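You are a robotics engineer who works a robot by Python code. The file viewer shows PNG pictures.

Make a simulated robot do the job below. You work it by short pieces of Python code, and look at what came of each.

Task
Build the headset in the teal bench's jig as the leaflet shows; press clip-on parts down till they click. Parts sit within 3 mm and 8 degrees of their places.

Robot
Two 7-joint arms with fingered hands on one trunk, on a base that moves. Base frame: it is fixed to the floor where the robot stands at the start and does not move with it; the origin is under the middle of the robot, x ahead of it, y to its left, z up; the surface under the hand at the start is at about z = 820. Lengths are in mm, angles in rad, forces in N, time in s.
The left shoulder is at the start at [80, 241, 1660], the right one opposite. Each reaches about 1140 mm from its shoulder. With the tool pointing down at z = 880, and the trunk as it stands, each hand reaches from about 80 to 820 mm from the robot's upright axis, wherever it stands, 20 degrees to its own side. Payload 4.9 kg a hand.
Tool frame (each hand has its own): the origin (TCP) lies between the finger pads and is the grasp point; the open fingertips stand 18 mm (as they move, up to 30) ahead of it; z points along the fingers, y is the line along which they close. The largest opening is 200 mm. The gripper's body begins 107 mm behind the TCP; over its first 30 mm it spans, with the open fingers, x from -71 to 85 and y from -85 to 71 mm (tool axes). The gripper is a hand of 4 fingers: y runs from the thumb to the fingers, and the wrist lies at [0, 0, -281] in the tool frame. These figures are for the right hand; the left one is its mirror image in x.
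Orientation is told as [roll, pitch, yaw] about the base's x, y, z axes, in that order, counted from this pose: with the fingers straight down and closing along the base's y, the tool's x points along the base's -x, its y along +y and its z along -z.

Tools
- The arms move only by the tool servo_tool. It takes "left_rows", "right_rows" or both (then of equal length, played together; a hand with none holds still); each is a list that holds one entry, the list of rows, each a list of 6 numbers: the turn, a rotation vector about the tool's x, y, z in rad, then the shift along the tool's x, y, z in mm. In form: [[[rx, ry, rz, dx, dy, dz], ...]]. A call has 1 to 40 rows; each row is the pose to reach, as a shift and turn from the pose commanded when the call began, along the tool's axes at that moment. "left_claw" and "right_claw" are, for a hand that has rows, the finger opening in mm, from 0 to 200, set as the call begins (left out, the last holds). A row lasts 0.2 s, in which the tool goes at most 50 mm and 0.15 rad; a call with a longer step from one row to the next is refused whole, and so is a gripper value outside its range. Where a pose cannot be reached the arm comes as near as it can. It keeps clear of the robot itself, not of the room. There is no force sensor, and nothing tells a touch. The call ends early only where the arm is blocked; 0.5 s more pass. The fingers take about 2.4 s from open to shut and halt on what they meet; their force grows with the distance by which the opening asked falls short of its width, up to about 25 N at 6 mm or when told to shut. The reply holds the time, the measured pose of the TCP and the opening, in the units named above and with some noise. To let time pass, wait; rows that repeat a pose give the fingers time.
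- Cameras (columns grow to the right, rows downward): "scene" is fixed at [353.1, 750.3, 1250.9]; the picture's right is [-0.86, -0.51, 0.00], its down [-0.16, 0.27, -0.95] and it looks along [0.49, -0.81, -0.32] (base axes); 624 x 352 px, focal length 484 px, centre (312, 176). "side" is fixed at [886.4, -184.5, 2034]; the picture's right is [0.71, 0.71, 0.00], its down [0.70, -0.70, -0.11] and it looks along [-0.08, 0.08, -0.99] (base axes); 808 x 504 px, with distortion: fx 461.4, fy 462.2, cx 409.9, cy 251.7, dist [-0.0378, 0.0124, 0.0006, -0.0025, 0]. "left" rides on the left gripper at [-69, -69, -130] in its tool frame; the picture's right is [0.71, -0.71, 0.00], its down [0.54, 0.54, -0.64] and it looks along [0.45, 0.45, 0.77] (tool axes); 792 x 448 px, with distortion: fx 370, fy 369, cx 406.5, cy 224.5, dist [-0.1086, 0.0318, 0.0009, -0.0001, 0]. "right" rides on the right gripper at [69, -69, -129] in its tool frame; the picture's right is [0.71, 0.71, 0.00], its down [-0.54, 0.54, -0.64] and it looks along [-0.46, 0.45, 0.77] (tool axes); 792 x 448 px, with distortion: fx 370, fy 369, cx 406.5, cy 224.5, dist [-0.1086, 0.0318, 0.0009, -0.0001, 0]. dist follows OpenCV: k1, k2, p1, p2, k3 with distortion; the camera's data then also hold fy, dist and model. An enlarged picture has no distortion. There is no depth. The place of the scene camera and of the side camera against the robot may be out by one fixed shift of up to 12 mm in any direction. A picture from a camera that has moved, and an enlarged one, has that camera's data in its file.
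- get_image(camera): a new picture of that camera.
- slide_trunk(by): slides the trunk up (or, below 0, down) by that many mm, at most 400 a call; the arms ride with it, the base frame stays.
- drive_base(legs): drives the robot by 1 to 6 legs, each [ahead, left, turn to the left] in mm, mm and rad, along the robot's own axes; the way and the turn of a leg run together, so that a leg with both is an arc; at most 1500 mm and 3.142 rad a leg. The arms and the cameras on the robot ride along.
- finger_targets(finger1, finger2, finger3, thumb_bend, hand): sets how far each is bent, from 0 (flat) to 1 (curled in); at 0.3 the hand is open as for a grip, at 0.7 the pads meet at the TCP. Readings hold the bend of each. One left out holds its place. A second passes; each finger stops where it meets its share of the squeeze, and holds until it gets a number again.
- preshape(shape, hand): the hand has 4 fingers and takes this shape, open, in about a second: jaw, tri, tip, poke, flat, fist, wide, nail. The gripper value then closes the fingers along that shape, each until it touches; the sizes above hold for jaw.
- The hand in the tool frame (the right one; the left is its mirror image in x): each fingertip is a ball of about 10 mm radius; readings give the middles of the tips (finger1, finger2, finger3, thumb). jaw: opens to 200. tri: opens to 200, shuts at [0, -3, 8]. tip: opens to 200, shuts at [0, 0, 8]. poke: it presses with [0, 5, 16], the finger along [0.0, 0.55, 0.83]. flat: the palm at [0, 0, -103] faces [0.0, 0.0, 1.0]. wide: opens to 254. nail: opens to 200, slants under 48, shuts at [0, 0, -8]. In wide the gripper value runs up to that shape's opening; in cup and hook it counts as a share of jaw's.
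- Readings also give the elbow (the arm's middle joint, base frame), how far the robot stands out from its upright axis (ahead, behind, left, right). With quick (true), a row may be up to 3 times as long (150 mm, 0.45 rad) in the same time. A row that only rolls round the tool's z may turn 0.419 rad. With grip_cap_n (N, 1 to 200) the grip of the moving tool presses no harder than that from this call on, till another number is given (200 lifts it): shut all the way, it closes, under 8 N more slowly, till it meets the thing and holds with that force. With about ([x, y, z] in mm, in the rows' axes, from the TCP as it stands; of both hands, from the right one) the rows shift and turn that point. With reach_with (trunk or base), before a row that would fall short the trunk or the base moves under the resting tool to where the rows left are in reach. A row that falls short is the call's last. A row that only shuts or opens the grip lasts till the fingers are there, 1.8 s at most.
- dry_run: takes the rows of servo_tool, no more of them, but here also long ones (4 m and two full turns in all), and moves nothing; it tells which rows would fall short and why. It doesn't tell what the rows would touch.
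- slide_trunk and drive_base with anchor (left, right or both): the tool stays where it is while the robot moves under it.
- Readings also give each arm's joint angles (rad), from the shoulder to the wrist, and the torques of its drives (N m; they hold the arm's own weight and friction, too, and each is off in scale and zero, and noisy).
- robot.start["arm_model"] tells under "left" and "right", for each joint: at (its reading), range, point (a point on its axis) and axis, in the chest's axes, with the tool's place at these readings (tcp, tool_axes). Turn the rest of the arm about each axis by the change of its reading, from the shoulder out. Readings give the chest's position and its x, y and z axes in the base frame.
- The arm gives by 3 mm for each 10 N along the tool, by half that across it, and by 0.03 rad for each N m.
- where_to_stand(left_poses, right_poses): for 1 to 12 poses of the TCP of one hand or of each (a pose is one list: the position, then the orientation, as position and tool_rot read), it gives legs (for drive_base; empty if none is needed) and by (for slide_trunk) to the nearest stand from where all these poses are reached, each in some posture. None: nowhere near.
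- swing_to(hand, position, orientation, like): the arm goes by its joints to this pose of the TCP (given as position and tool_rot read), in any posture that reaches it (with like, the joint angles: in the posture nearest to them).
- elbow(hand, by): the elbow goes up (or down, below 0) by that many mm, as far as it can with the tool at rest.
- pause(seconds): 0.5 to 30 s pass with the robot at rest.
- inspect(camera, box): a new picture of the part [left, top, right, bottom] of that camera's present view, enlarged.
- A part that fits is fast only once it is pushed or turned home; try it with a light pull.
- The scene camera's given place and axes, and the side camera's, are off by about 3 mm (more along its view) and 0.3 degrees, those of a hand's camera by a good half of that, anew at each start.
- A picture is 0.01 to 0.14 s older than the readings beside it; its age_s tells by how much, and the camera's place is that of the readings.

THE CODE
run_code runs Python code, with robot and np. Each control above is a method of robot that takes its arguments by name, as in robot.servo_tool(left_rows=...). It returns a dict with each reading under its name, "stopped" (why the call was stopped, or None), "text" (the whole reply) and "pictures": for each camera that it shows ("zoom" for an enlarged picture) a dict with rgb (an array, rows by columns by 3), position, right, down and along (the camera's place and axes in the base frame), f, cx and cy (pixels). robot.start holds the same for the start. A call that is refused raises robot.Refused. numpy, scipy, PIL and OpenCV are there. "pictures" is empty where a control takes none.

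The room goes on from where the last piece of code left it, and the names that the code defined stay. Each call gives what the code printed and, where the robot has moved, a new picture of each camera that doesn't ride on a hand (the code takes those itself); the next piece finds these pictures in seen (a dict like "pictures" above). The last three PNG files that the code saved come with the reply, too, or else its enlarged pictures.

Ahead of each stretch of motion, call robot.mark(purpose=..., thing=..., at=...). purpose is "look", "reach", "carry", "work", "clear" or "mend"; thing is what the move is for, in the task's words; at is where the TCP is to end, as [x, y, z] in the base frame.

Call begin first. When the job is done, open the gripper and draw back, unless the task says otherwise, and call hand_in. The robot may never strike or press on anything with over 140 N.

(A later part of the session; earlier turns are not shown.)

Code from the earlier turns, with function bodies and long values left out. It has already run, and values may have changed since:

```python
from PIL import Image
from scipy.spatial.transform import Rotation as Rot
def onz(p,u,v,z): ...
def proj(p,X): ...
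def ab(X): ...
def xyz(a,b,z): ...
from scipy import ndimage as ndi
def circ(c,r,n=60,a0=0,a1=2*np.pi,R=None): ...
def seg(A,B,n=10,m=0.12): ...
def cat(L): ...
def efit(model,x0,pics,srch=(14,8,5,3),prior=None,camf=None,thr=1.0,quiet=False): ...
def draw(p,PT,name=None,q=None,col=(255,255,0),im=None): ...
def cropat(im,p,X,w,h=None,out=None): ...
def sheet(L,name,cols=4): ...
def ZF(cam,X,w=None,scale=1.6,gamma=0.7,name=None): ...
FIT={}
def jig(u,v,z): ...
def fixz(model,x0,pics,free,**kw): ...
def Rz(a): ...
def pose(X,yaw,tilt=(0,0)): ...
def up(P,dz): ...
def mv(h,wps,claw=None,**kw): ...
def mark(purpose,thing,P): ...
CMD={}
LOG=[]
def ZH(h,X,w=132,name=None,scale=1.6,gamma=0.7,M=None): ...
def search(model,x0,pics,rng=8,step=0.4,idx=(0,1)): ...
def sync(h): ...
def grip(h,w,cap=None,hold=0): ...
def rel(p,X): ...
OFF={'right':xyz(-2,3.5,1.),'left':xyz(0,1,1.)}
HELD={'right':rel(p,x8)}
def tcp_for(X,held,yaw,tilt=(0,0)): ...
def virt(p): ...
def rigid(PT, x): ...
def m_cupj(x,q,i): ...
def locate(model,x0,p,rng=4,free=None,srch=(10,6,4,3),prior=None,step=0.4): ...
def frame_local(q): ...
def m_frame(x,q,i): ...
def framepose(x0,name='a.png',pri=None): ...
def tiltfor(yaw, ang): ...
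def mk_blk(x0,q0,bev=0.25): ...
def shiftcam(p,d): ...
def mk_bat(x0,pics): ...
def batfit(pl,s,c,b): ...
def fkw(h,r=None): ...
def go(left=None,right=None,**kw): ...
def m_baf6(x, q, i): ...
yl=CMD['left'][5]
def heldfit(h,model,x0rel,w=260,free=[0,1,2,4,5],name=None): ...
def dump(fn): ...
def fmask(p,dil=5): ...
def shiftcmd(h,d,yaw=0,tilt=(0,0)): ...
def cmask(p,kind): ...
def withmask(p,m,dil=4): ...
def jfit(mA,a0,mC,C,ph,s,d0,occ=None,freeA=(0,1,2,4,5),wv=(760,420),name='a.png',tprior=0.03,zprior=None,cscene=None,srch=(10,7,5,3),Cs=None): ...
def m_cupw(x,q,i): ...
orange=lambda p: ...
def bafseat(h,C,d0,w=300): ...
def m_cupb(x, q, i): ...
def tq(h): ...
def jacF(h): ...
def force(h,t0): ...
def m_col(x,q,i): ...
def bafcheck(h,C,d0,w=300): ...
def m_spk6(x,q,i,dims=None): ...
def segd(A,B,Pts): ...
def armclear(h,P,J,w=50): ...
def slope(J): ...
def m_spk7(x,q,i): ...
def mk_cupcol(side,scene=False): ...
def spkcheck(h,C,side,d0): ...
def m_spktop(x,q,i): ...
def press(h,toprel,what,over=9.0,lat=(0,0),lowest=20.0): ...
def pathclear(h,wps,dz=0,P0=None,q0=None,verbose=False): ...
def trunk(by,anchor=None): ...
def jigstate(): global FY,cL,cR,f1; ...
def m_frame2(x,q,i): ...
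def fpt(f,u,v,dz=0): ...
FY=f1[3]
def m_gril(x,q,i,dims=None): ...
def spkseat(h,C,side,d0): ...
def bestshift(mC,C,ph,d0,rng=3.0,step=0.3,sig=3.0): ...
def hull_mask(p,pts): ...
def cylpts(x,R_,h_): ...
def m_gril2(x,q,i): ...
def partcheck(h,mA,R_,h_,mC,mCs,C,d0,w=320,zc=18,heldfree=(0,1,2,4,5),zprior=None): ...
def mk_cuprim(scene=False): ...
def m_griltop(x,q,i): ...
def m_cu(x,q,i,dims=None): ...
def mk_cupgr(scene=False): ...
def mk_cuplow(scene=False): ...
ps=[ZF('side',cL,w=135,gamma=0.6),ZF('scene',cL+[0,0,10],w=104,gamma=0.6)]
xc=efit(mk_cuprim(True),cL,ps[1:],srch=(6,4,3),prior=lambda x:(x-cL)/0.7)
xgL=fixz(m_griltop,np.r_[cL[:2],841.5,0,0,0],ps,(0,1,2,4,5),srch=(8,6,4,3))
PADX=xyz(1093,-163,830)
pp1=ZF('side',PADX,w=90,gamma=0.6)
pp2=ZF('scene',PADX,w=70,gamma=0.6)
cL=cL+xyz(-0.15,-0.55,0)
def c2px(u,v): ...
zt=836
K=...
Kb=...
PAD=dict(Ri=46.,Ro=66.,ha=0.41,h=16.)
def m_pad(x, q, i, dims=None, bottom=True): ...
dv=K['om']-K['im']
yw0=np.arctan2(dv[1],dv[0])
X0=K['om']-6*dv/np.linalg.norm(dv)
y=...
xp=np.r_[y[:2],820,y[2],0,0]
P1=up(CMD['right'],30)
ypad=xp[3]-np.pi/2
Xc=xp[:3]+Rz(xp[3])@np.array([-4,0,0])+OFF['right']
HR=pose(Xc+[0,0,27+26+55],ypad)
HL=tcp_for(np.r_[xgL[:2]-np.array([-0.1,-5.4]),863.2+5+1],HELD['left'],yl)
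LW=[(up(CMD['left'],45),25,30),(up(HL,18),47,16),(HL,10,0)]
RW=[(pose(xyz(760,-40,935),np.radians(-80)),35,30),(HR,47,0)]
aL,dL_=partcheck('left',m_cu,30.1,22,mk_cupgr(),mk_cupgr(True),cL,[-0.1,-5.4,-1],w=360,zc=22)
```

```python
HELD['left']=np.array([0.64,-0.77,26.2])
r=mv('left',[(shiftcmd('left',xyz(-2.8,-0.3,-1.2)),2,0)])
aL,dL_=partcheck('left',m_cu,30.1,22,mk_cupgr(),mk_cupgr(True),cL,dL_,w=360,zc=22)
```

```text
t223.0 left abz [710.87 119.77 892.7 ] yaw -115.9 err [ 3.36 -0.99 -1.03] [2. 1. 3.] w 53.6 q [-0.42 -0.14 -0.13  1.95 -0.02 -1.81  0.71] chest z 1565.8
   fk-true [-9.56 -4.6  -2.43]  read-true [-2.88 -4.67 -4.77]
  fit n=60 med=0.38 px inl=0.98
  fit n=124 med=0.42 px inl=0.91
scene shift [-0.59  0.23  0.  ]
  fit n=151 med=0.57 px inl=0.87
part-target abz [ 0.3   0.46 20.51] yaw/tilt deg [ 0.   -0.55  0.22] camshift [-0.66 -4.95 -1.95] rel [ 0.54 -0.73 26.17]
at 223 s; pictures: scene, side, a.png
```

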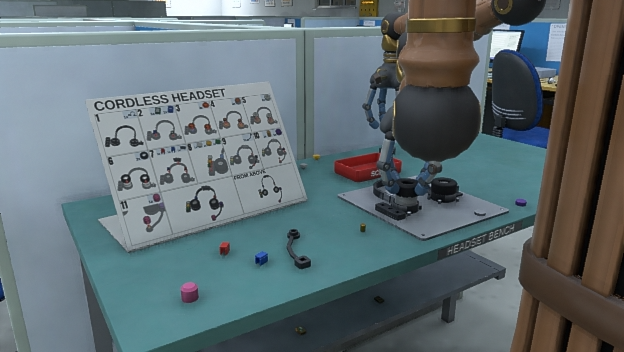

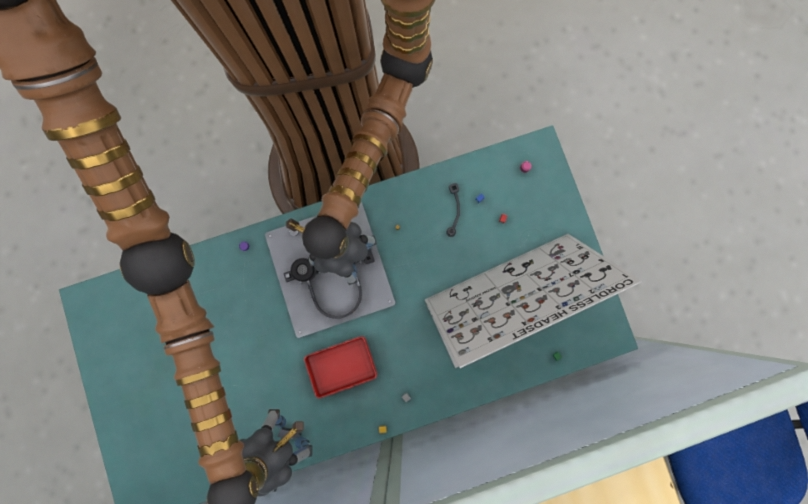

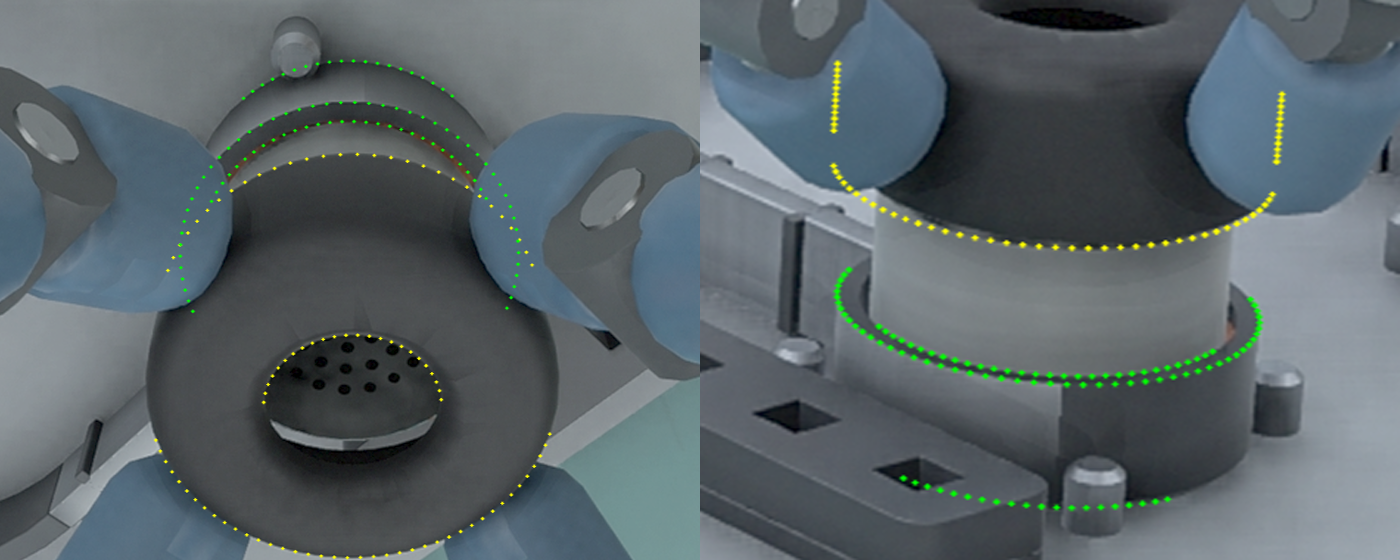

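```python
t0=tq('left')
Pa=shiftcmd('left',xyz(-0.2,-0.3,-5))
r=mv('left',[(Pa,2.5,0),(up(Pa,-15.2),4,0)])
print(force('left',t0))
aL,dL_=partcheck('left',m_cu,30.1,22,mk_cuplow(),mk_cuplow(True),cL,dL_,w=360,zc=12,zprior=(-1.5,0.5))
```

```text
t224.6 left abz [712.08 120.26 873.9 ] yaw -115.9 err [ 4.97 -0.91  0.37] [4. 0. 4.] w 54.6 q [-0.41 -0.15 -0.13  1.91 -0.02 -1.76  0.71] chest z 1565.8
   fk-true [-8.45 -3.39 -1.45]  read-true [-1.47 -3.89 -3.37]
(np.float64(-1.4292049154246182), array([ 0.53,  1.39, -0.82]))
  fit n=58 med=0.21 px inl=0.95
  fit n=34 med=0.78 px inl=0.76
scene shift [-0.29  0.26  0.  ]
  fit n=107 med=0.26 px inl=0.90
part-target abz [ 0.14 -0.04  2.59] yaw/tilt deg [ 0.    0.19 -0.37] camshift [-1.67 -5.01 -2.51] rel [-0.01 -1.23 24.74]
at 225 s; pictures: scene, side, a.png
```

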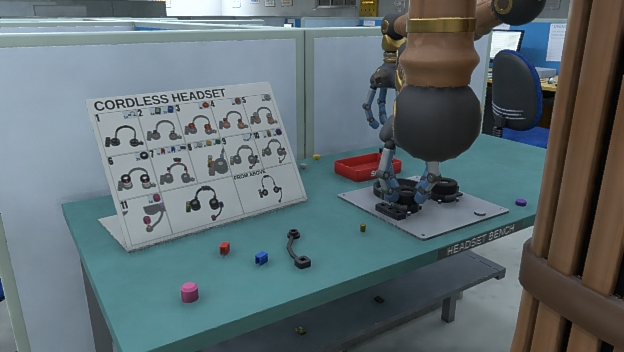

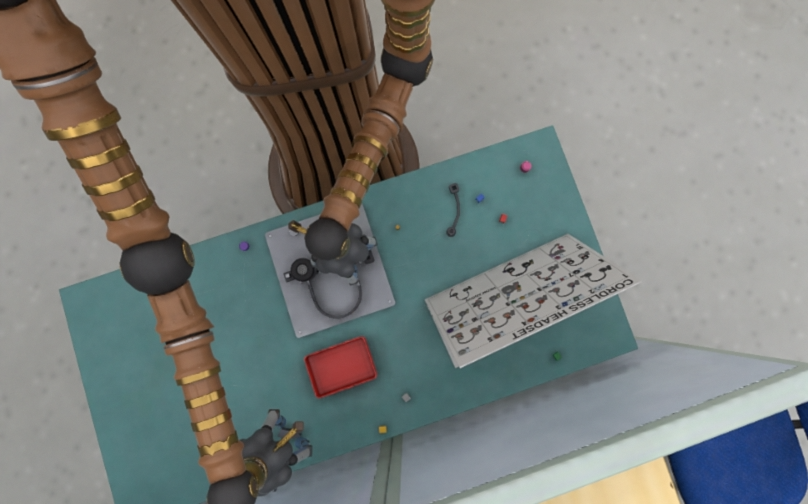

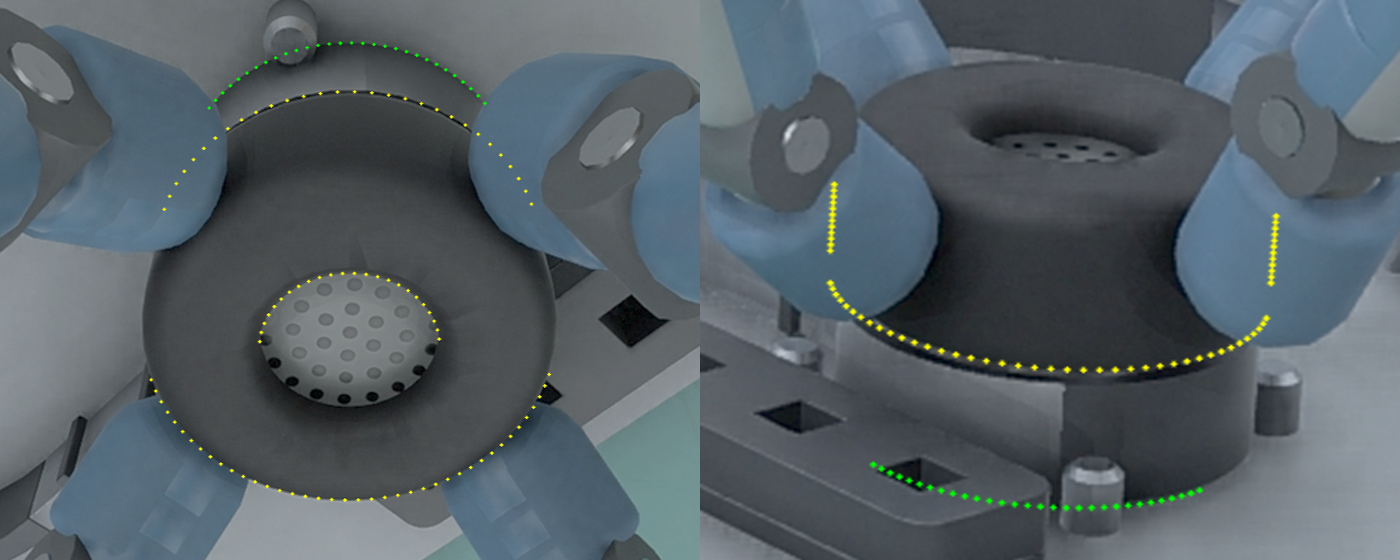

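```python
mark('clear','second cushion',CMD['left'])
r=grip('left',68,cap=200)
aL,dL_=partcheck('left',m_cu,30.1,22,mk_cuplow(),mk_cuplow(True),cL,dL_,w=360,zc=12,zprior=(-2,0.5))
t0=press('left',2.0,'second cushion',over=11,lat=(0,-1.0),lowest=22.5)
s=ZF('scene',jig(0,0,850),w=104,gamma=0.6,name='b.png')
```

```text
t225.8 left abz [712.17 120.31 873.8 ] yaw -115.9 err [ 5.07 -0.91  0.27] [3. 1. 4.] w 66.2 q [-0.41 -0.15 -0.13  1.91 -0.02 -1.76  0.71] chest z 1565.8
   fk-true [-7.98 -3.61 -1.45]  read-true [-1.38 -3.84 -3.47]
[[-42.4, -0.5, 8.0], [-0.3, 42.8, 8.9], [44.1, 0.0, 7.6], [-0.7, -43.6, 9.4]]
  fit n=86 med=0.39 px inl=0.85
  fit n=33 med=0.86 px inl=0.85
scene shift [-0.45  0.29  0.  ]
  fit n=140 med=0.45 px inl=0.89
part-target abz [0.84 0.95 0.49] yaw/tilt deg [ 0.    0.33 -0.49] camshift [-1.61 -4.89 -2.77] rel [ 0.84 -0.62 26.47]
t226.8 left abz [709.88 117.95 899.  ] yaw -115.9 err [ 2.87 -2.45  0.97] [ 2. -1.  3.] w 66.6 q [-0.41 -0.14 -0.14  1.97 -0.02 -1.83  0.71] chest z 1565.8
   fk-true [-7.77 -4.4  -0.23]  read-true [-2.67 -6.2  -2.77]
t229.3 left abz [709.92 117.86 898.7 ] yaw -115.9 err [ 2.87 -2.55  0.67] [ 4. -2.  3.] w 0.0 q [-0.41 -0.14 -0.14  1.97 -0.02 -1.83  0.71] chest z 1565.8
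   fk-true [-7.7  -3.68 -1.01]  read-true [-2.63 -6.29 -3.07]
[[-13.7, 0.3, 11.2], [-0.7, 10.1, 11.3], [12.7, -0.3, 11.0], [0.0, -9.5, 10.3]]
t230.7 left abz [711.32 120.   889.5 ] yaw -115.8 err [ 5.07 -1.25  6.47] [-4. -0.  5.] w 0.0 q [-0.41 -0.14 -0.14  1.95 -0.02 -1.8   0.71] chest z 1565.4
   fk-true [-7.05 -4.06  4.66]  read-true [-1.24 -4.15  2.73]
dz fk -9.33132095334281 force (np.float64(-18.41638795552956), array([  0.72,  -0.21, -18.69])) [[-11.3, -0.1, 8.4], [-0.6, 7.5, 8.3], [11.1, 0.0, 8.8], [-0.3, -6.0, 9.4]]
at 231 s; pictures: scene, side, a.png, b.png
```

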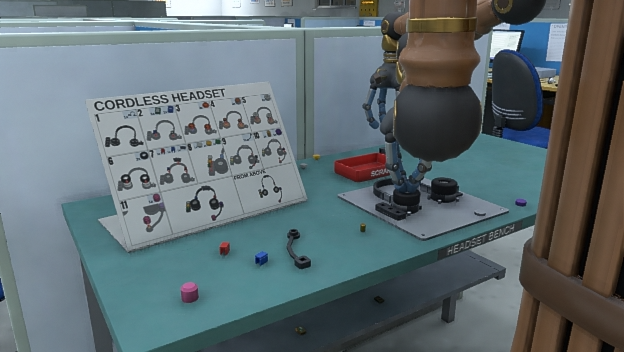

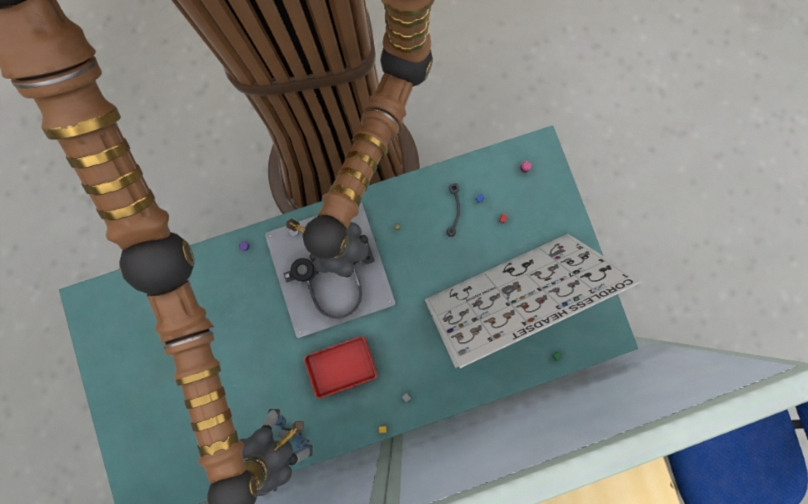

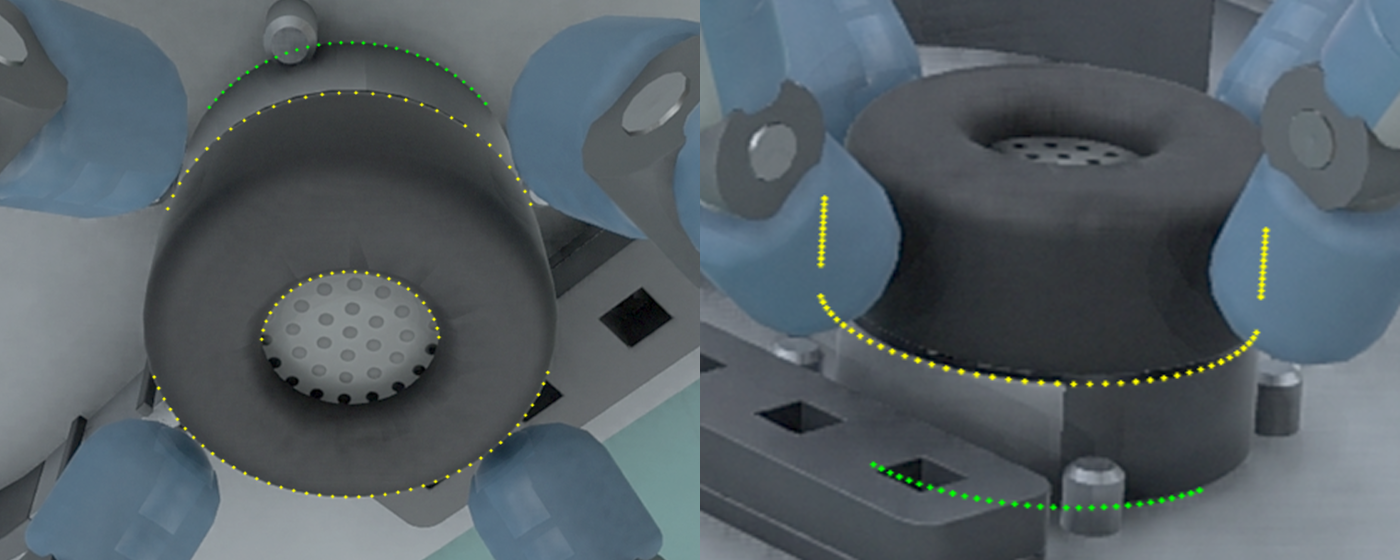

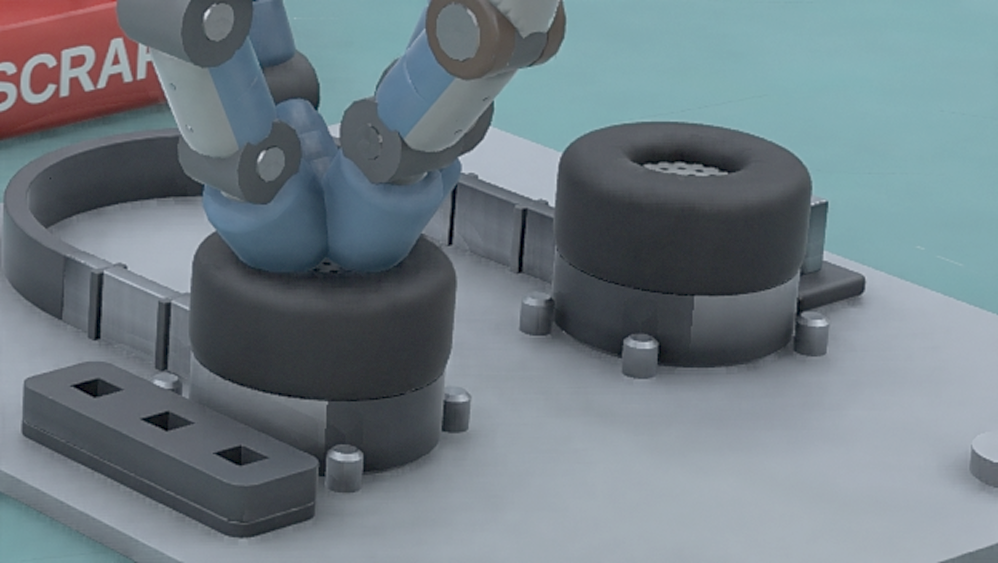

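```python
r=mv('left',[(up(CMD['left'],-2.5),3,0)])
print(force('left',t0))
print(len(LOG),[type(x) for x in LOG[0]],)
for L_ in LOG:
    rr=[x for x in L_ if isinstance(x,dict) and 'left_shape' in x]
    if not rr: continue
    rr=rr[0]
    for h in ('left','right'):
        if rr[h+'_shape'] in('nail','tip') and rr['t']<110:
            print(rr['t'],h,rr[h+'_shape'],rr[h+'_width'],rr[h+'_position'][2],rr[h+'_fingertips'],rr[h+'_bend'])
```

```text
8 left tip 33.7 870.1 [[-142.2, -0.3, -10.7], [0.4, 26.5, 7.9], [146.0, 0.4, -13.1], [-0.2, -26.3, 7.7]] [0.0, 0.63, 0.0, 0.63]
42.8 right nail 30.1 821.6 [[146.2, 0.2, -13.8], [-0.1, 23.6, -7.2], [-146.0, 0.2, -13.1], [-0.1, -25.6, -8.7]] [0.0, 0.7, 0.0, 0.59]
43.5 left tip 33.7 870.1 [[-142.2, -0.3, -10.7], [0.4, 26.5, 7.9], [146.0, 0.4, -13.1], [-0.2, -26.3, 7.7]] [0.0, 0.63, 0.0, 0.63]
43.5 right nail 15.5 822.1 [[146.2, 0.2, -13.8], [0.0, 18.2, -7.8], [-146.0, 0.2, -13.1], [0.2, -18.0, -8.2]] [0.0, 0.72, 0.0, 0.62]
44.6 left tip 33.7 870.1 [[-142.2, -0.3, -10.7], [0.4, 26.5, 7.9], [146.0, 0.4, -13.1], [-0.2, -26.3, 7.7]] [0.0, 0.63, 0.0, 0.63]
44.6 right nail 18.0 841.5 [[125.1, -0.4, 2.1], [0.0, 17.2, -9.2], [-125.6, 0.0, 1.7], [-0.3, -18.0, -9.0]] [0.2, 0.73, 0.2, 0.61]
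46.6 left tip 33.7 870.1 [[-142.2, -0.3, -10.7], [0.4, 26.5, 7.9], [146.0, 0.4, -13.1], [-0.2, -26.3, 7.7]] [0.0, 0.63, 0.0, 0.63]
46.6 right nail 18.0 841.4 [[121.9, 0.4, 3.4], [0.0, 17.2, -9.2], [-122.4, -0.5, 2.8], [-0.3, -18.0, -9.0]] [0.22, 0.73, 0.22, 0.61]
51.3 left tip 43.8 1042.3 [[-142.2, -0.3, -10.7], [0.5, 32.2, 7.8], [146.0, 0.4, -13.1], [0.8, -32.0, 8.1]] [0.0, 0.61, 0.0, 0.61]
51.3 right nail 17.8 1040.3 [[120.3, -0.2, 3.9], [-0.7, 18.7, -7.8], [-121.3, -0.7, 3.2], [-0.2, -17.6, -9.1]] [0.23, 0.72, 0.23, 0.61]
52.6 left tip 43.8 1040.5 [[-142.2, -0.3, -10.7], [0.5, 32.2, 7.8], [146.0, 0.4, -13.1], [0.8, -32.0, 8.1]] [0.0, 0.61, 0.0, 0.61]
52.6 right nail 17.1 1040.1 [[120.3, -0.2, 3.9], [-0.7, 18.7, -7.8], [-121.3, -0.7, 3.2], [-0.2, -17.6, -9.1]] [0.23, 0.72, 0.23, 0.61]
54.5 left tip 25.3 1040.4 [[-128.8, -0.1, 1.0], [0.2, 23.0, 8.2], [125.5, -0.2, 1.8], [0.2, -21.8, 7.7]] [0.16, 0.65, 0.2, 0.65]
54.5 right nail 17.1 1040.2 [[120.3, -0.2, 3.9], [-0.4, 16.5, -8.3], [-121.3, -0.7, 3.2], [-0.2, -17.6, -9.1]] [0.23, 0.73, 0.23, 0.61]
57.0 left tip 25.3 1040.4 [[-115.5, 0.1, 6.0], [0.2, 23.0, 8.2], [116.3, 0.3, 5.9], [-0.2, -21.3, 7.6]] [0.26, 0.65, 0.26, 0.65]
57.0 right nail 34.3 1040.3 [[143.8, -0.4, -11.7], [-0.1, 26.7, -8.0], [-146.6, -0.2, -13.1], [0.2, -26.0, -8.2]] [0.0, 0.69, 0.0, 0.58]
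63.5 left tip 24.7 878.5 [[-115.5, 0.1, 6.0], [0.2, 23.0, 8.2], [116.3, 0.3, 5.9], [0.0, -22.3, 7.7]] [0.26, 0.65, 0.26, 0.65]
63.5 right nail 34.3 940.4 [[143.8, -0.4, -11.7], [-0.1, 26.7, -8.0], [-146.6, -0.2, -13.1], [0.2, -26.0, -8.2]] [0.0, 0.69, 0.0, 0.58]
64.4 left tip 24.7 862.5 [[-115.5, 0.1, 6.0], [0.2, 23.0, 8.2], [116.3, 0.3, 5.9], [-0.3, -20.7, 7.7]] [0.26, 0.65, 0.26, 0.65]
64.4 right nail 34.3 939.8 [[143.8, -0.4, -11.7], [-0.1, 26.7, -8.0], [-146.6, -0.2, -13.1], [0.2, -26.0, -8.2]] [0.0, 0.69, 0.0, 0.58]
65.9 left tip 42.0 862.1 [[-139.1, 0.1, -6.9], [-0.4, 24.6, 5.1], [141.1, 0.1, -8.8], [0.2, -25.5, 6.4]] [0.0, 0.65, 0.0, 0.62]
65.9 right nail 34.3 939.7 [[143.8, -0.4, -11.7], [-0.1, 26.7, -8.0], [-146.6, -0.2, -13.1], [0.2, -26.0, -8.2]] [0.0, 0.69, 0.0, 0.58]
72.5 left tip 15.1 858.2 [[-116.2, -0.1, 6.2], [0.0, -8.4, -3.4], [115.8, -0.4, 5.6], [0.3, -20.2, 5.3]] [0.26, 0.78, 0.26, 0.64]
72.5 right nail 34.3 941.5 [[143.8, -0.4, -11.7], [-0.1, 26.7, -8.0], [-146.6, -0.2, -13.1], [0.2, -26.0, -8.2]] [0.0, 0.69, 0.0, 0.58]
75.0 left tip 9.2 866.3 [[-144.8, -0.1, -13.2], [0.2, 15.5, 7.6], [146.0, 0.9, -12.5], [0.0, -18.6, 11.0]] [0.0, 0.68, 0.0, 0.69]
75.0 right nail 34.3 940.7 [[143.8, -0.4, -11.7], [-0.1, 26.7, -8.0], [-146.6, -0.2, -13.1], [0.2, -26.0, -8.2]] [0.0, 0.69, 0.0, 0.58]
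76.3 left tip 1.4 874.4 [[-134.0, 0.1, -4.5], [-0.1, 5.2, 5.9], [128.3, -0.4, -0.6], [0.7, -7.7, 6.1]] [0.14, 0.72, 0.16, 0.69]
76.3 right nail 34.3 940.2 [[143.8, -0.4, -11.7], [-0.1, 26.7, -8.0], [-146.6, -0.2, -13.1], [0.2, -26.0, -8.2]] [0.0, 0.69, 0.0, 0.58]
77.9 left tip 1.7 855.1 [[-115.6, -0.2, 7.2], [-0.1, 5.2, 5.9], [118.6, 0.6, 4.8], [-0.1, -7.1, 6.5]] [0.26, 0.72, 0.24, 0.69]
77.9 right nail 34.3 941.3 [[143.8, -0.4, -11.7], [-0.1, 26.7, -8.0], [-146.6, -0.2, -13.1], [0.2, -26.0, -8.2]] [0.0, 0.69, 0.0, 0.58]
80.9 left tip 1.2 882.8 [[-115.6, -0.2, 7.2], [-0.1, 5.2, 5.9], [115.6, 0.2, 6.4], [0.4, -7.7, 5.7]] [0.26, 0.72, 0.26, 0.69]
80.9 right nail 34.3 940.0 [[143.8, -0.4, -11.7], [-0.1, 26.7, -8.0], [-146.6, -0.2, -13.1], [0.2, -26.0, -8.2]] [0.0, 0.69, 0.0, 0.58]
81.8 left nail 186.2 882.9 [[-145.6, -0.5, -12.1], [-0.6, 106.6, 9.8], [143.6, -0.6, -10.8], [0.1, -103.9, 10.0]] [0.0, 0.32, 0.0, 0.33]
81.8 right nail 34.3 940.1 [[143.8, -0.4, -11.7], [-0.1, 26.7, -8.0], [-146.6, -0.2, -13.1], [0.2, -26.0, -8.2]] [0.0, 0.69, 0.0, 0.58]
84.0 left nail 94.9 848.4 [[-145.6, -0.5, -12.1], [-0.3, 51.5, 8.4], [142.8, -0.4, -11.2], [-1.0, -64.5, 8.4]] [0.0, 0.53, 0.0, 0.48]
84.0 right nail 34.3 940.0 [[143.8, -0.4, -11.7], [-0.1, 26.7, -8.0], [-146.6, -0.2, -13.1], [0.2, -26.0, -8.2]] [0.0, 0.69, 0.0, 0.58]
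86.6 left nail 39.8 822.5 [[-143.4, 0.2, -10.5], [0.0, 28.3, -7.5], [144.5, 0.4, -12.3], [0.3, -29.8, -8.4]] [0.0, 0.68, 0.0, 0.57]
86.6 right nail 34.3 940.0 [[143.8, -0.4, -11.7], [-0.1, 26.7, -8.0], [-146.6, -0.2, -13.1], [0.2, -26.0, -8.2]] [0.0, 0.69, 0.0, 0.58]
87.7 left nail 28.3 821.2 [[-136.9, 0.1, -6.6], [0.0, 23.1, -9.0], [140.0, -0.2, -7.7], [-0.6, -22.6, -9.8]] [0.06, 0.71, 0.0, 0.59]
87.7 right nail 34.3 939.9 [[143.8, -0.4, -11.7], [-0.1, 26.7, -8.0], [-146.6, -0.2, -13.1], [0.2, -26.0, -8.2]] [0.0, 0.69, 0.0, 0.58]
89.0 left nail 27.5 844.2 [[-128.5, -0.5, 0.6], [0.0, 23.1, -9.0], [126.8, 0.0, 1.1], [0.2, -23.6, -8.4]] [0.16, 0.71, 0.18, 0.59]
89.0 right nail 34.3 940.1 [[143.8, -0.4, -11.7], [-0.1, 26.7, -8.0], [-146.6, -0.2, -13.1], [0.2, -26.0, -8.2]] [0.0, 0.69, 0.0, 0.58]
91.9 left nail 27.5 862.7 [[-128.5, -0.5, 0.6], [0.0, 23.1, -9.0], [121.1, 0.0, 3.2], [0.2, -23.6, -8.4]] [0.16, 0.71, 0.23, 0.59]
91.9 right nail 34.3 941.3 [[143.8, -0.4, -11.7], [-0.1, 26.7, -8.0], [-146.6, -0.2, -13.1], [0.2, -26.0, -8.2]] [0.0, 0.69, 0.0, 0.58]
92.8 left nail 27.5 847.8 [[-128.5, -0.5, 0.6], [0.0, 23.1, -9.0], [121.1, 0.0, 3.2], [0.2, -23.6, -8.4]] [0.16, 0.71, 0.23, 0.59]
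92.8 right nail 34.3 941.2 [[143.8, -0.4, -11.7], [-0.1, 26.7, -8.0], [-146.6, -0.2, -13.1], [0.2, -26.0, -8.2]] [0.0, 0.69, 0.0, 0.58]
93.5 left nail 27.5 848.3 [[-128.5, -0.5, 0.6], [0.0, 23.1, -9.0], [121.1, 0.0, 3.2], [0.2, -23.6, -8.4]] [0.16, 0.71, 0.23, 0.59]
93.5 right nail 34.3 941.1 [[143.8, -0.4, -11.7], [-0.1, 26.7, -8.0], [-146.6, -0.2, -13.1], [0.2, -26.0, -8.2]] [0.0, 0.69, 0.0, 0.58]
94.1 left nail 27.5 847.0 [[-128.5, -0.5, 0.6], [0.0, 23.1, -9.0], [121.1, 0.0, 3.2], [0.2, -23.6, -8.4]] [0.16, 0.71, 0.23, 0.59]
94.1 right nail 34.3 941.2 [[143.8, -0.4, -11.7], [-0.1, 26.7, -8.0], [-146.6, -0.2, -13.1], [0.2, -26.0, -8.2]] [0.0, 0.69, 0.0, 0.58]
94.6 left nail 27.5 848.8 [[-128.5, -0.5, 0.6], [0.0, 23.1, -9.0], [121.1, 0.0, 3.2], [0.2, -23.6, -8.4]] [0.16, 0.71, 0.23, 0.59]
94.6 right nail 34.3 941.2 [[143.8, -0.4, -11.7], [-0.1, 26.7, -8.0], [-146.6, -0.2, -13.1], [0.2, -26.0, -8.2]] [0.0, 0.69, 0.0, 0.58]
96.1 left nail 37.7 848.6 [[-144.0, -0.3, -11.8], [-0.4, 28.3, -8.5], [144.1, -0.4, -11.8], [-0.1, -28.5, -7.7]] [0.0, 0.68, 0.0, 0.57]
96.1 right nail 34.3 941.1 [[143.8, -0.4, -11.7], [-0.1, 26.7, -8.0], [-146.6, -0.2, -13.1], [0.2, -26.0, -8.2]] [0.0, 0.69, 0.0, 0.58]
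97.2 left nail 38.0 891.9 [[-146.3, 0.5, -13.3], [-0.4, 28.3, -8.5], [145.7, 0.0, -12.3], [-0.1, -28.5, -7.7]] [0.0, 0.68, 0.0, 0.57]
97.2 right nail 34.3 941.1 [[143.8, -0.4, -11.7], [-0.1, 26.7, -8.0], [-146.6, -0.2, -13.1], [0.2, -26.0, -8.2]] [0.0, 0.69, 0.0, 0.58]
98.1 right nail 34.3 941.1 [[143.8, -0.4, -11.7], [-0.1, 26.7, -8.0], [-146.6, -0.2, -13.1], [0.2, -26.0, -8.2]] [0.0, 0.69, 0.0, 0.58]
101.7 right nail 34.3 941.1 [[143.8, -0.4, -11.7], [-0.1, 26.7, -8.0], [-146.6, -0.2, -13.1], [0.2, -26.0, -8.2]] [0.0, 0.69, 0.0, 0.58]
103.2 right nail 34.3 941.5 [[143.8, -0.4, -11.7], [-0.1, 26.7, -8.0], [-146.6, -0.2, -13.1], [0.2, -26.0, -8.2]] [0.0, 0.69, 0.0, 0.58]
104.4 right nail 34.3 941.2 [[143.8, -0.4, -11.7], [-0.1, 26.7, -8.0], [-146.6, -0.2, -13.1], [0.2, -26.0, -8.2]] [0.0, 0.69, 0.0, 0.58]
at 231 s; pictures: scene, side
```

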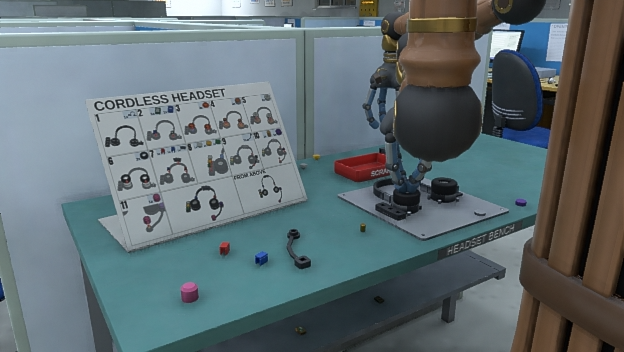

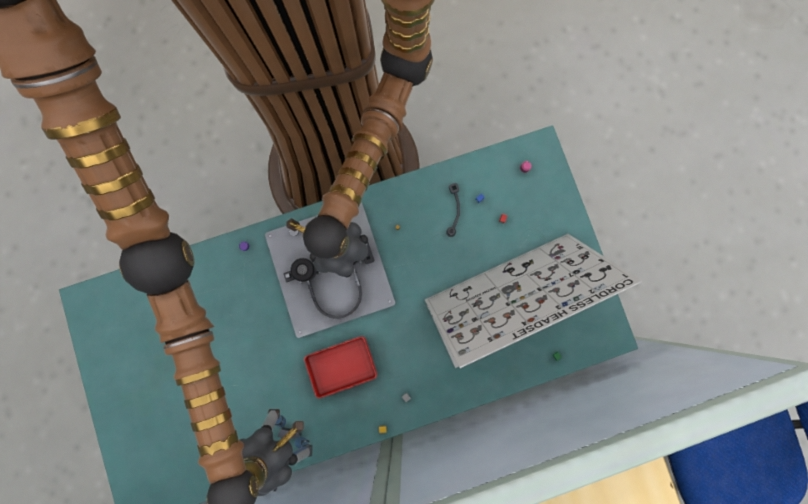

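```python
P1=up(CMD['left'],32)
mark('clear','second cushion',P1)
r=mv('left',[(P1,22,0)]); sync('left'); CMD['left'][5]=yl
B1=np.r_[FIT['blue'][:2]+OFF['left'][:2],820]
yb=FIT['blue'][3]-1.5*np.pi
HL=pose(B1+[0,0,24+24+55],yb)
LW=[(pose(xyz(715,200,928),np.radians(-130)),40,40),(HL,47,0)]
pathclear('left',LW); go(left=LW,dry=True)
mark('reach','blue clip and pad',up(HL,-55))
r=mv('left',LW,claw=36)
r=trunk(-55)
pl=fmask(ZH('left',B1+[0,0,8],w=170,gamma=0.6,name='a.png'))
pr=fmask(ZH('right',Xc+[0,0,10],w=240,gamma=0.55,name='b.png'))
s=ZF('scene',B1+[0,0,20],w=104,gamma=0.6,name='c.png')
```

```text
t232.2 left abz [709.44 119.96 912.6 ] yaw -116.0 err [ 3.37 -0.45  0.07] [1. 3. 2.] w 0.0 q [-0.41 -0.14 -0.14  2.   -0.02 -1.86  0.71] chest z 1564.3
   fk-true [-8.32 -2.52 -3.47]  read-true [-3.11 -4.18 -3.67]
11 rows {'fore': 305, 'wrist': 296, 'neck': 238, 'hand': 126, 'cam': 324, 'wall_hand': 434, 'wall_cam': 559, '-err': -0.0} q [-0.45 -0.55  0.66  2.21  0.33 -1.76 -1.09]
11 rows; every row is in reach
left fingertips at the last pose, as now bent (base frame): [[812.0, 146.0, 913.0], [822.0, 137.0, 913.0], [834.0, 144.0, 913.0], [824.0, 152.0, 913.0]]
t235.5 left abz [672.89 495.76 921.9 ] yaw -183.7 err [-1.61  0.8  -1.1 ] [-6.  3.  1.] w 35.7 q [-0.45 -0.57  0.66  2.22  0.35 -1.74 -1.08] chest z 1564.2
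   fk-true [-9.22 -3.39 -4.24]  read-true [-4.91 -4.19 -4.77]
t236.8 left abz [672.35 496.17 867.2 ] yaw -183.7 err [-1.91  1.4  -0.8 ] [-6.  3.  1.] w 35.7 q [-0.46 -0.57  0.66  2.22  0.35 -1.74 -1.08] chest z 1511.1
t236.8 right abz [1089.83 -158.57  870.8 ] yaw -135.6 err [-0.5   2.46 -2.2 ] [ 2. -1. -2.] w 66.4 q [ 0.    0.77 -0.2   0.75  0.14 -1.51  0.31] chest z 1511.1
[-528.0, 312.0]
at 237 s; pictures: scene, side, a.png, b.png, c.png
```

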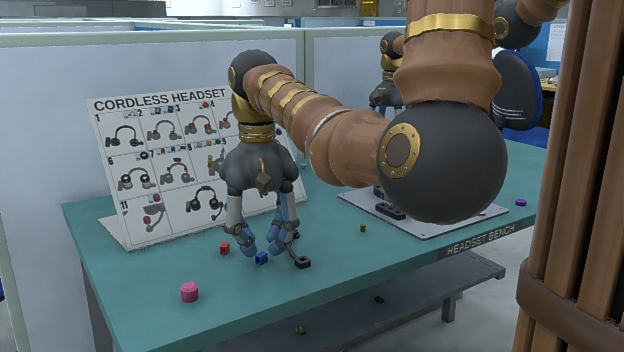

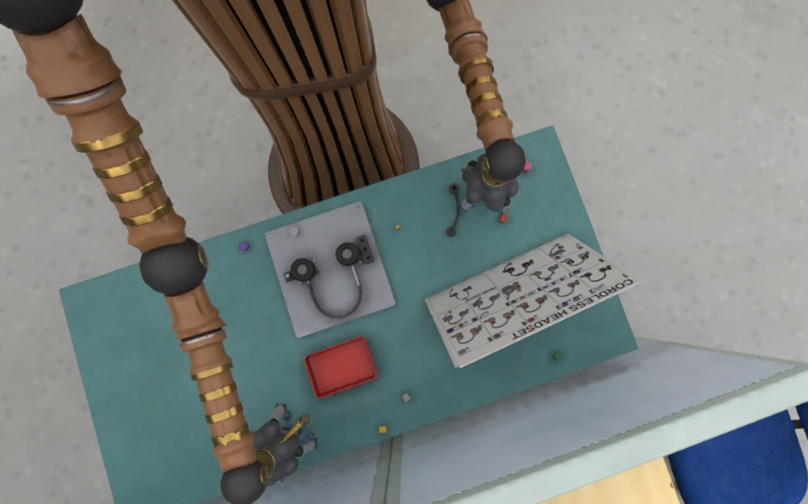

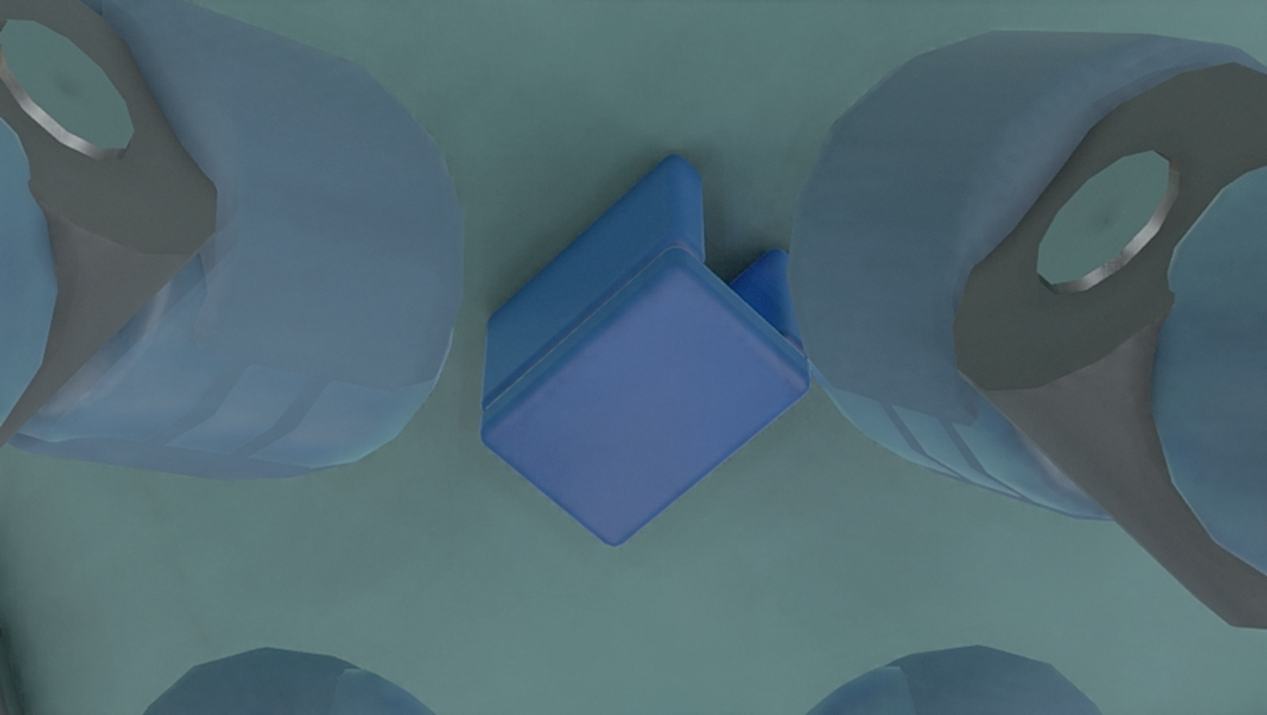

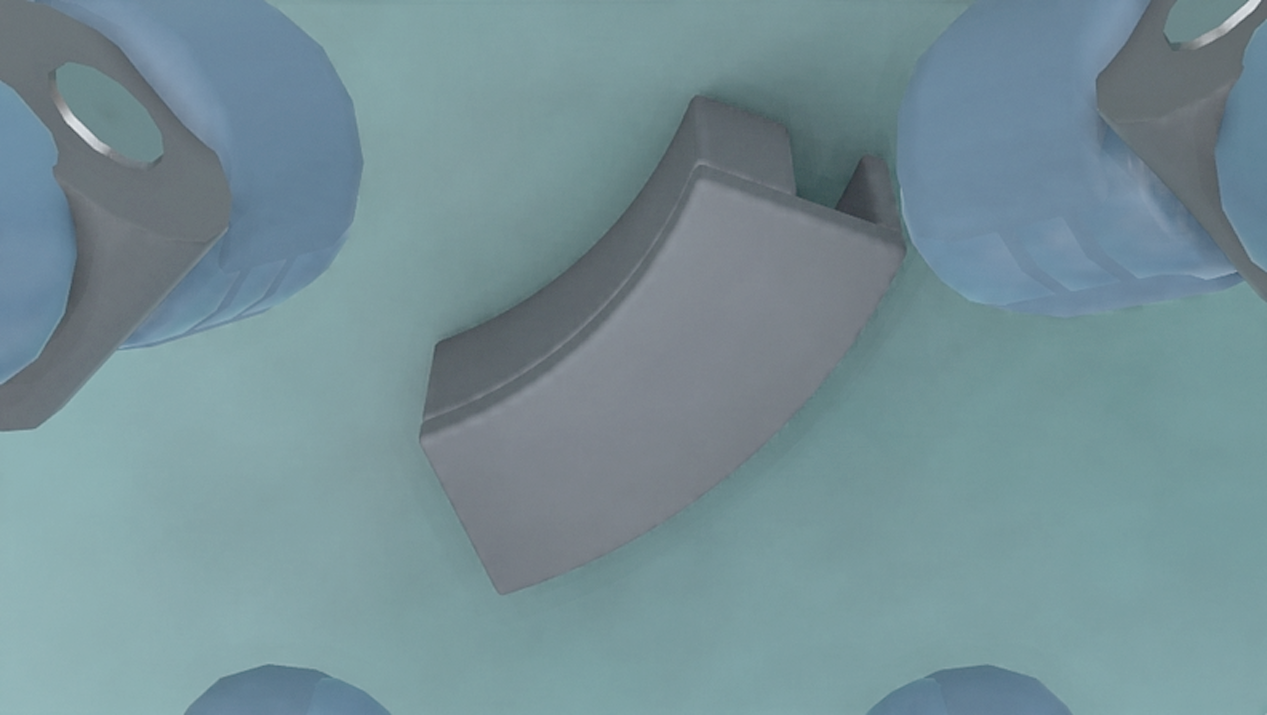

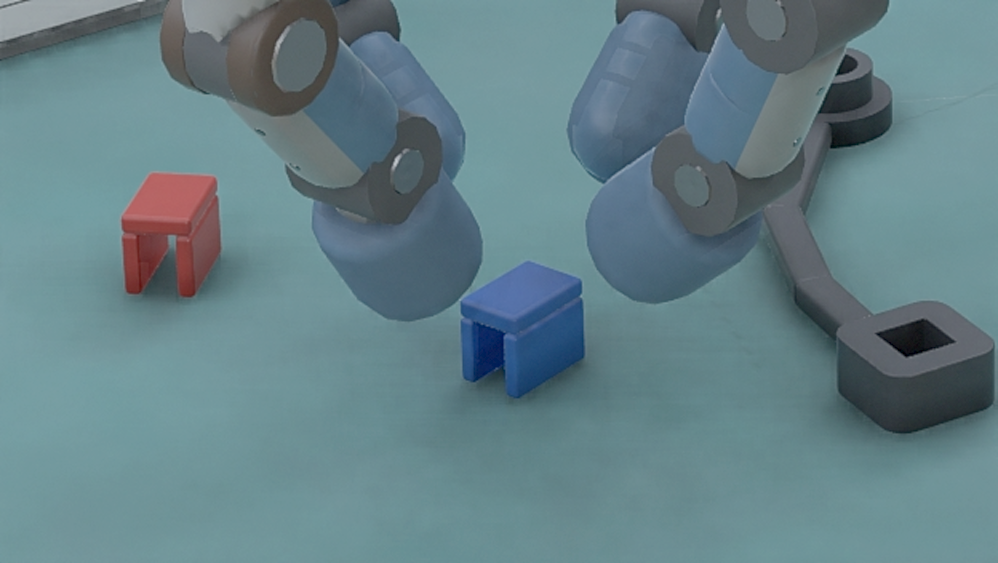

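```python
CL=dict(L=20.,W=13.5,H=16.,t=3.0)
def boxsil(x,q,L_,W_,z0,z1,bev=0.25,legs=None,n=10,top=True):
    """silhouette edges of a box (local frame), optional slot along local x"""
    R=Rot.from_rotvec([x[4],x[5],0]).as_matrix()@Rz(x[3]); c=R.T@(q['position']-x[:3])
    hx,hy=L_/2-bev,W_/2-bev; z0+=bev*0.5; z1-=bev
    vx={1:c[0]>hx,-1:c[0]<-hx}; vy={1:c[1]>hy,-1:c[1]<-hy}; E=[]
    for s_ in (1,-1):
        if not vy[s_]: E.append(seg((-hx,s_*hy,z1),(hx,s_*hy,z1),n))
        else: E.append(seg((-hx,s_*hy,z0),(hx,s_*hy,z0),n))
        if not vx[s_]: E.append(seg((s_*hx,-hy,z1),(s_*hx,hy,z1),n))
        elif legs is None: E.append(seg((s_*hx,-hy,z0),(s_*hx,hy,z0),n))
        else:
            for k in (1,-1): E.append(seg((s_*hx,k*hy,z0),(s_*hx,k*(hy-legs+2*bev),z0),3,0.3))
        for k in (1,-1):
            if vx[s_]!=vy[k]: E.append(seg((s_*hx,k*hy,z0),(s_*hx,k*hy,z1),n//2+2))
            if legs is not None and vx[s_] and vy[k]: E.append(seg((s_*hx,k*(hy-legs+2*bev),z0),(s_*hx,k*(hy-legs+2*bev),z0+8),5))
    return rigid(cat(E),x)
def m_clip(x,q,i,dims=None):
    L_,W_,H_,t_=(CL['L'],CL['W'],CL['H'],CL['t']) if dims is None else dims
    return boxsil(x,q,L_,W_,0,H_,legs=t_)
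def fmask2(p,dil=5):
    f=ndi.gaussian_filter(p['rgb'].astype(np.float32),(1.5,1.5,0))
    m=(f[...,2]-f[...,1]>0.085*f[...,1]+3)&(f[...,2]-f[...,0]>0.18*f[...,2])&(f[...,1]>0.78*f[...,2])
    m=ndi.binary_opening(m,iterations=3); p['_mask']=~ndi.binary_dilation(m,iterations=dil); return p
fmask2(pl); s.pop('_mask',None)
xb=search(m_clip,np.r_[B1,FIT['blue'][3],0,0],[pl],rng=5)
xs_=search(m_clip,np.r_[FIT['blue'][:2],820,FIT['blue'][3],0,0],[s],rng=3)
def mod(y,q,i): return m_clip(np.r_[y[:2],y[2],y[3],0,0] if i==0 else np.r_[y[4:6],820,y[3],0,0],q,i,y[6:10])
y=efit(mod,np.r_[xb[:4],xs_[:2],20,13.5,16,3],[pl,s],srch=(14,10,6,4,3)); print(y,np.degrees(y[3]),rel(pl,y[:3]))
i1=cropat(draw(pl,mod(y,pl,0)),pl,y[:3]+[0,0,8],560,560,600); i2=cropat(draw(s,mod(y,s,1)),s,np.r_[y[4:6],828],220,220,600)
sheet([i1,i2],'a.png',2); yclip=y
xq=search(m_pad,np.r_[xp[:3]+OFF['right'],xp[3:]],[pr],rng=6)
y=efit(lambda y,q,i:m_pad(np.r_[y[:4],0,0],q,i,[y[4],66.2,y[5],y[6]]),np.r_[xq[:4],45.9,0.43,18.5],[pr],srch=(14,10,6,4,3)); print(y,np.degrees(y[3]),rel(pr,y[:3]))
_=draw(pr,m_pad(np.r_[y[:4],0,0],pr,0,[y[4],66.2,y[5],y[6]]),name='b.png'); ypd=y
```

```text
fit n=101 med=0.12 px inl=0.99
[823.91 147.18 821.72   1.51 824.25 139.79  19.57  13.64  16.68   3.26] 86.33824792613089 [ 1.29 -1.23 45.47]
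  fit n=115 med=0.27 px inl=0.97
[ 912.09 -628.62  823.62   -0.79   45.76    0.43   18.94] -45.402669522190365 [ 1.99  6.19 47.18]
at 237 s; pictures: a.png, b.png
```

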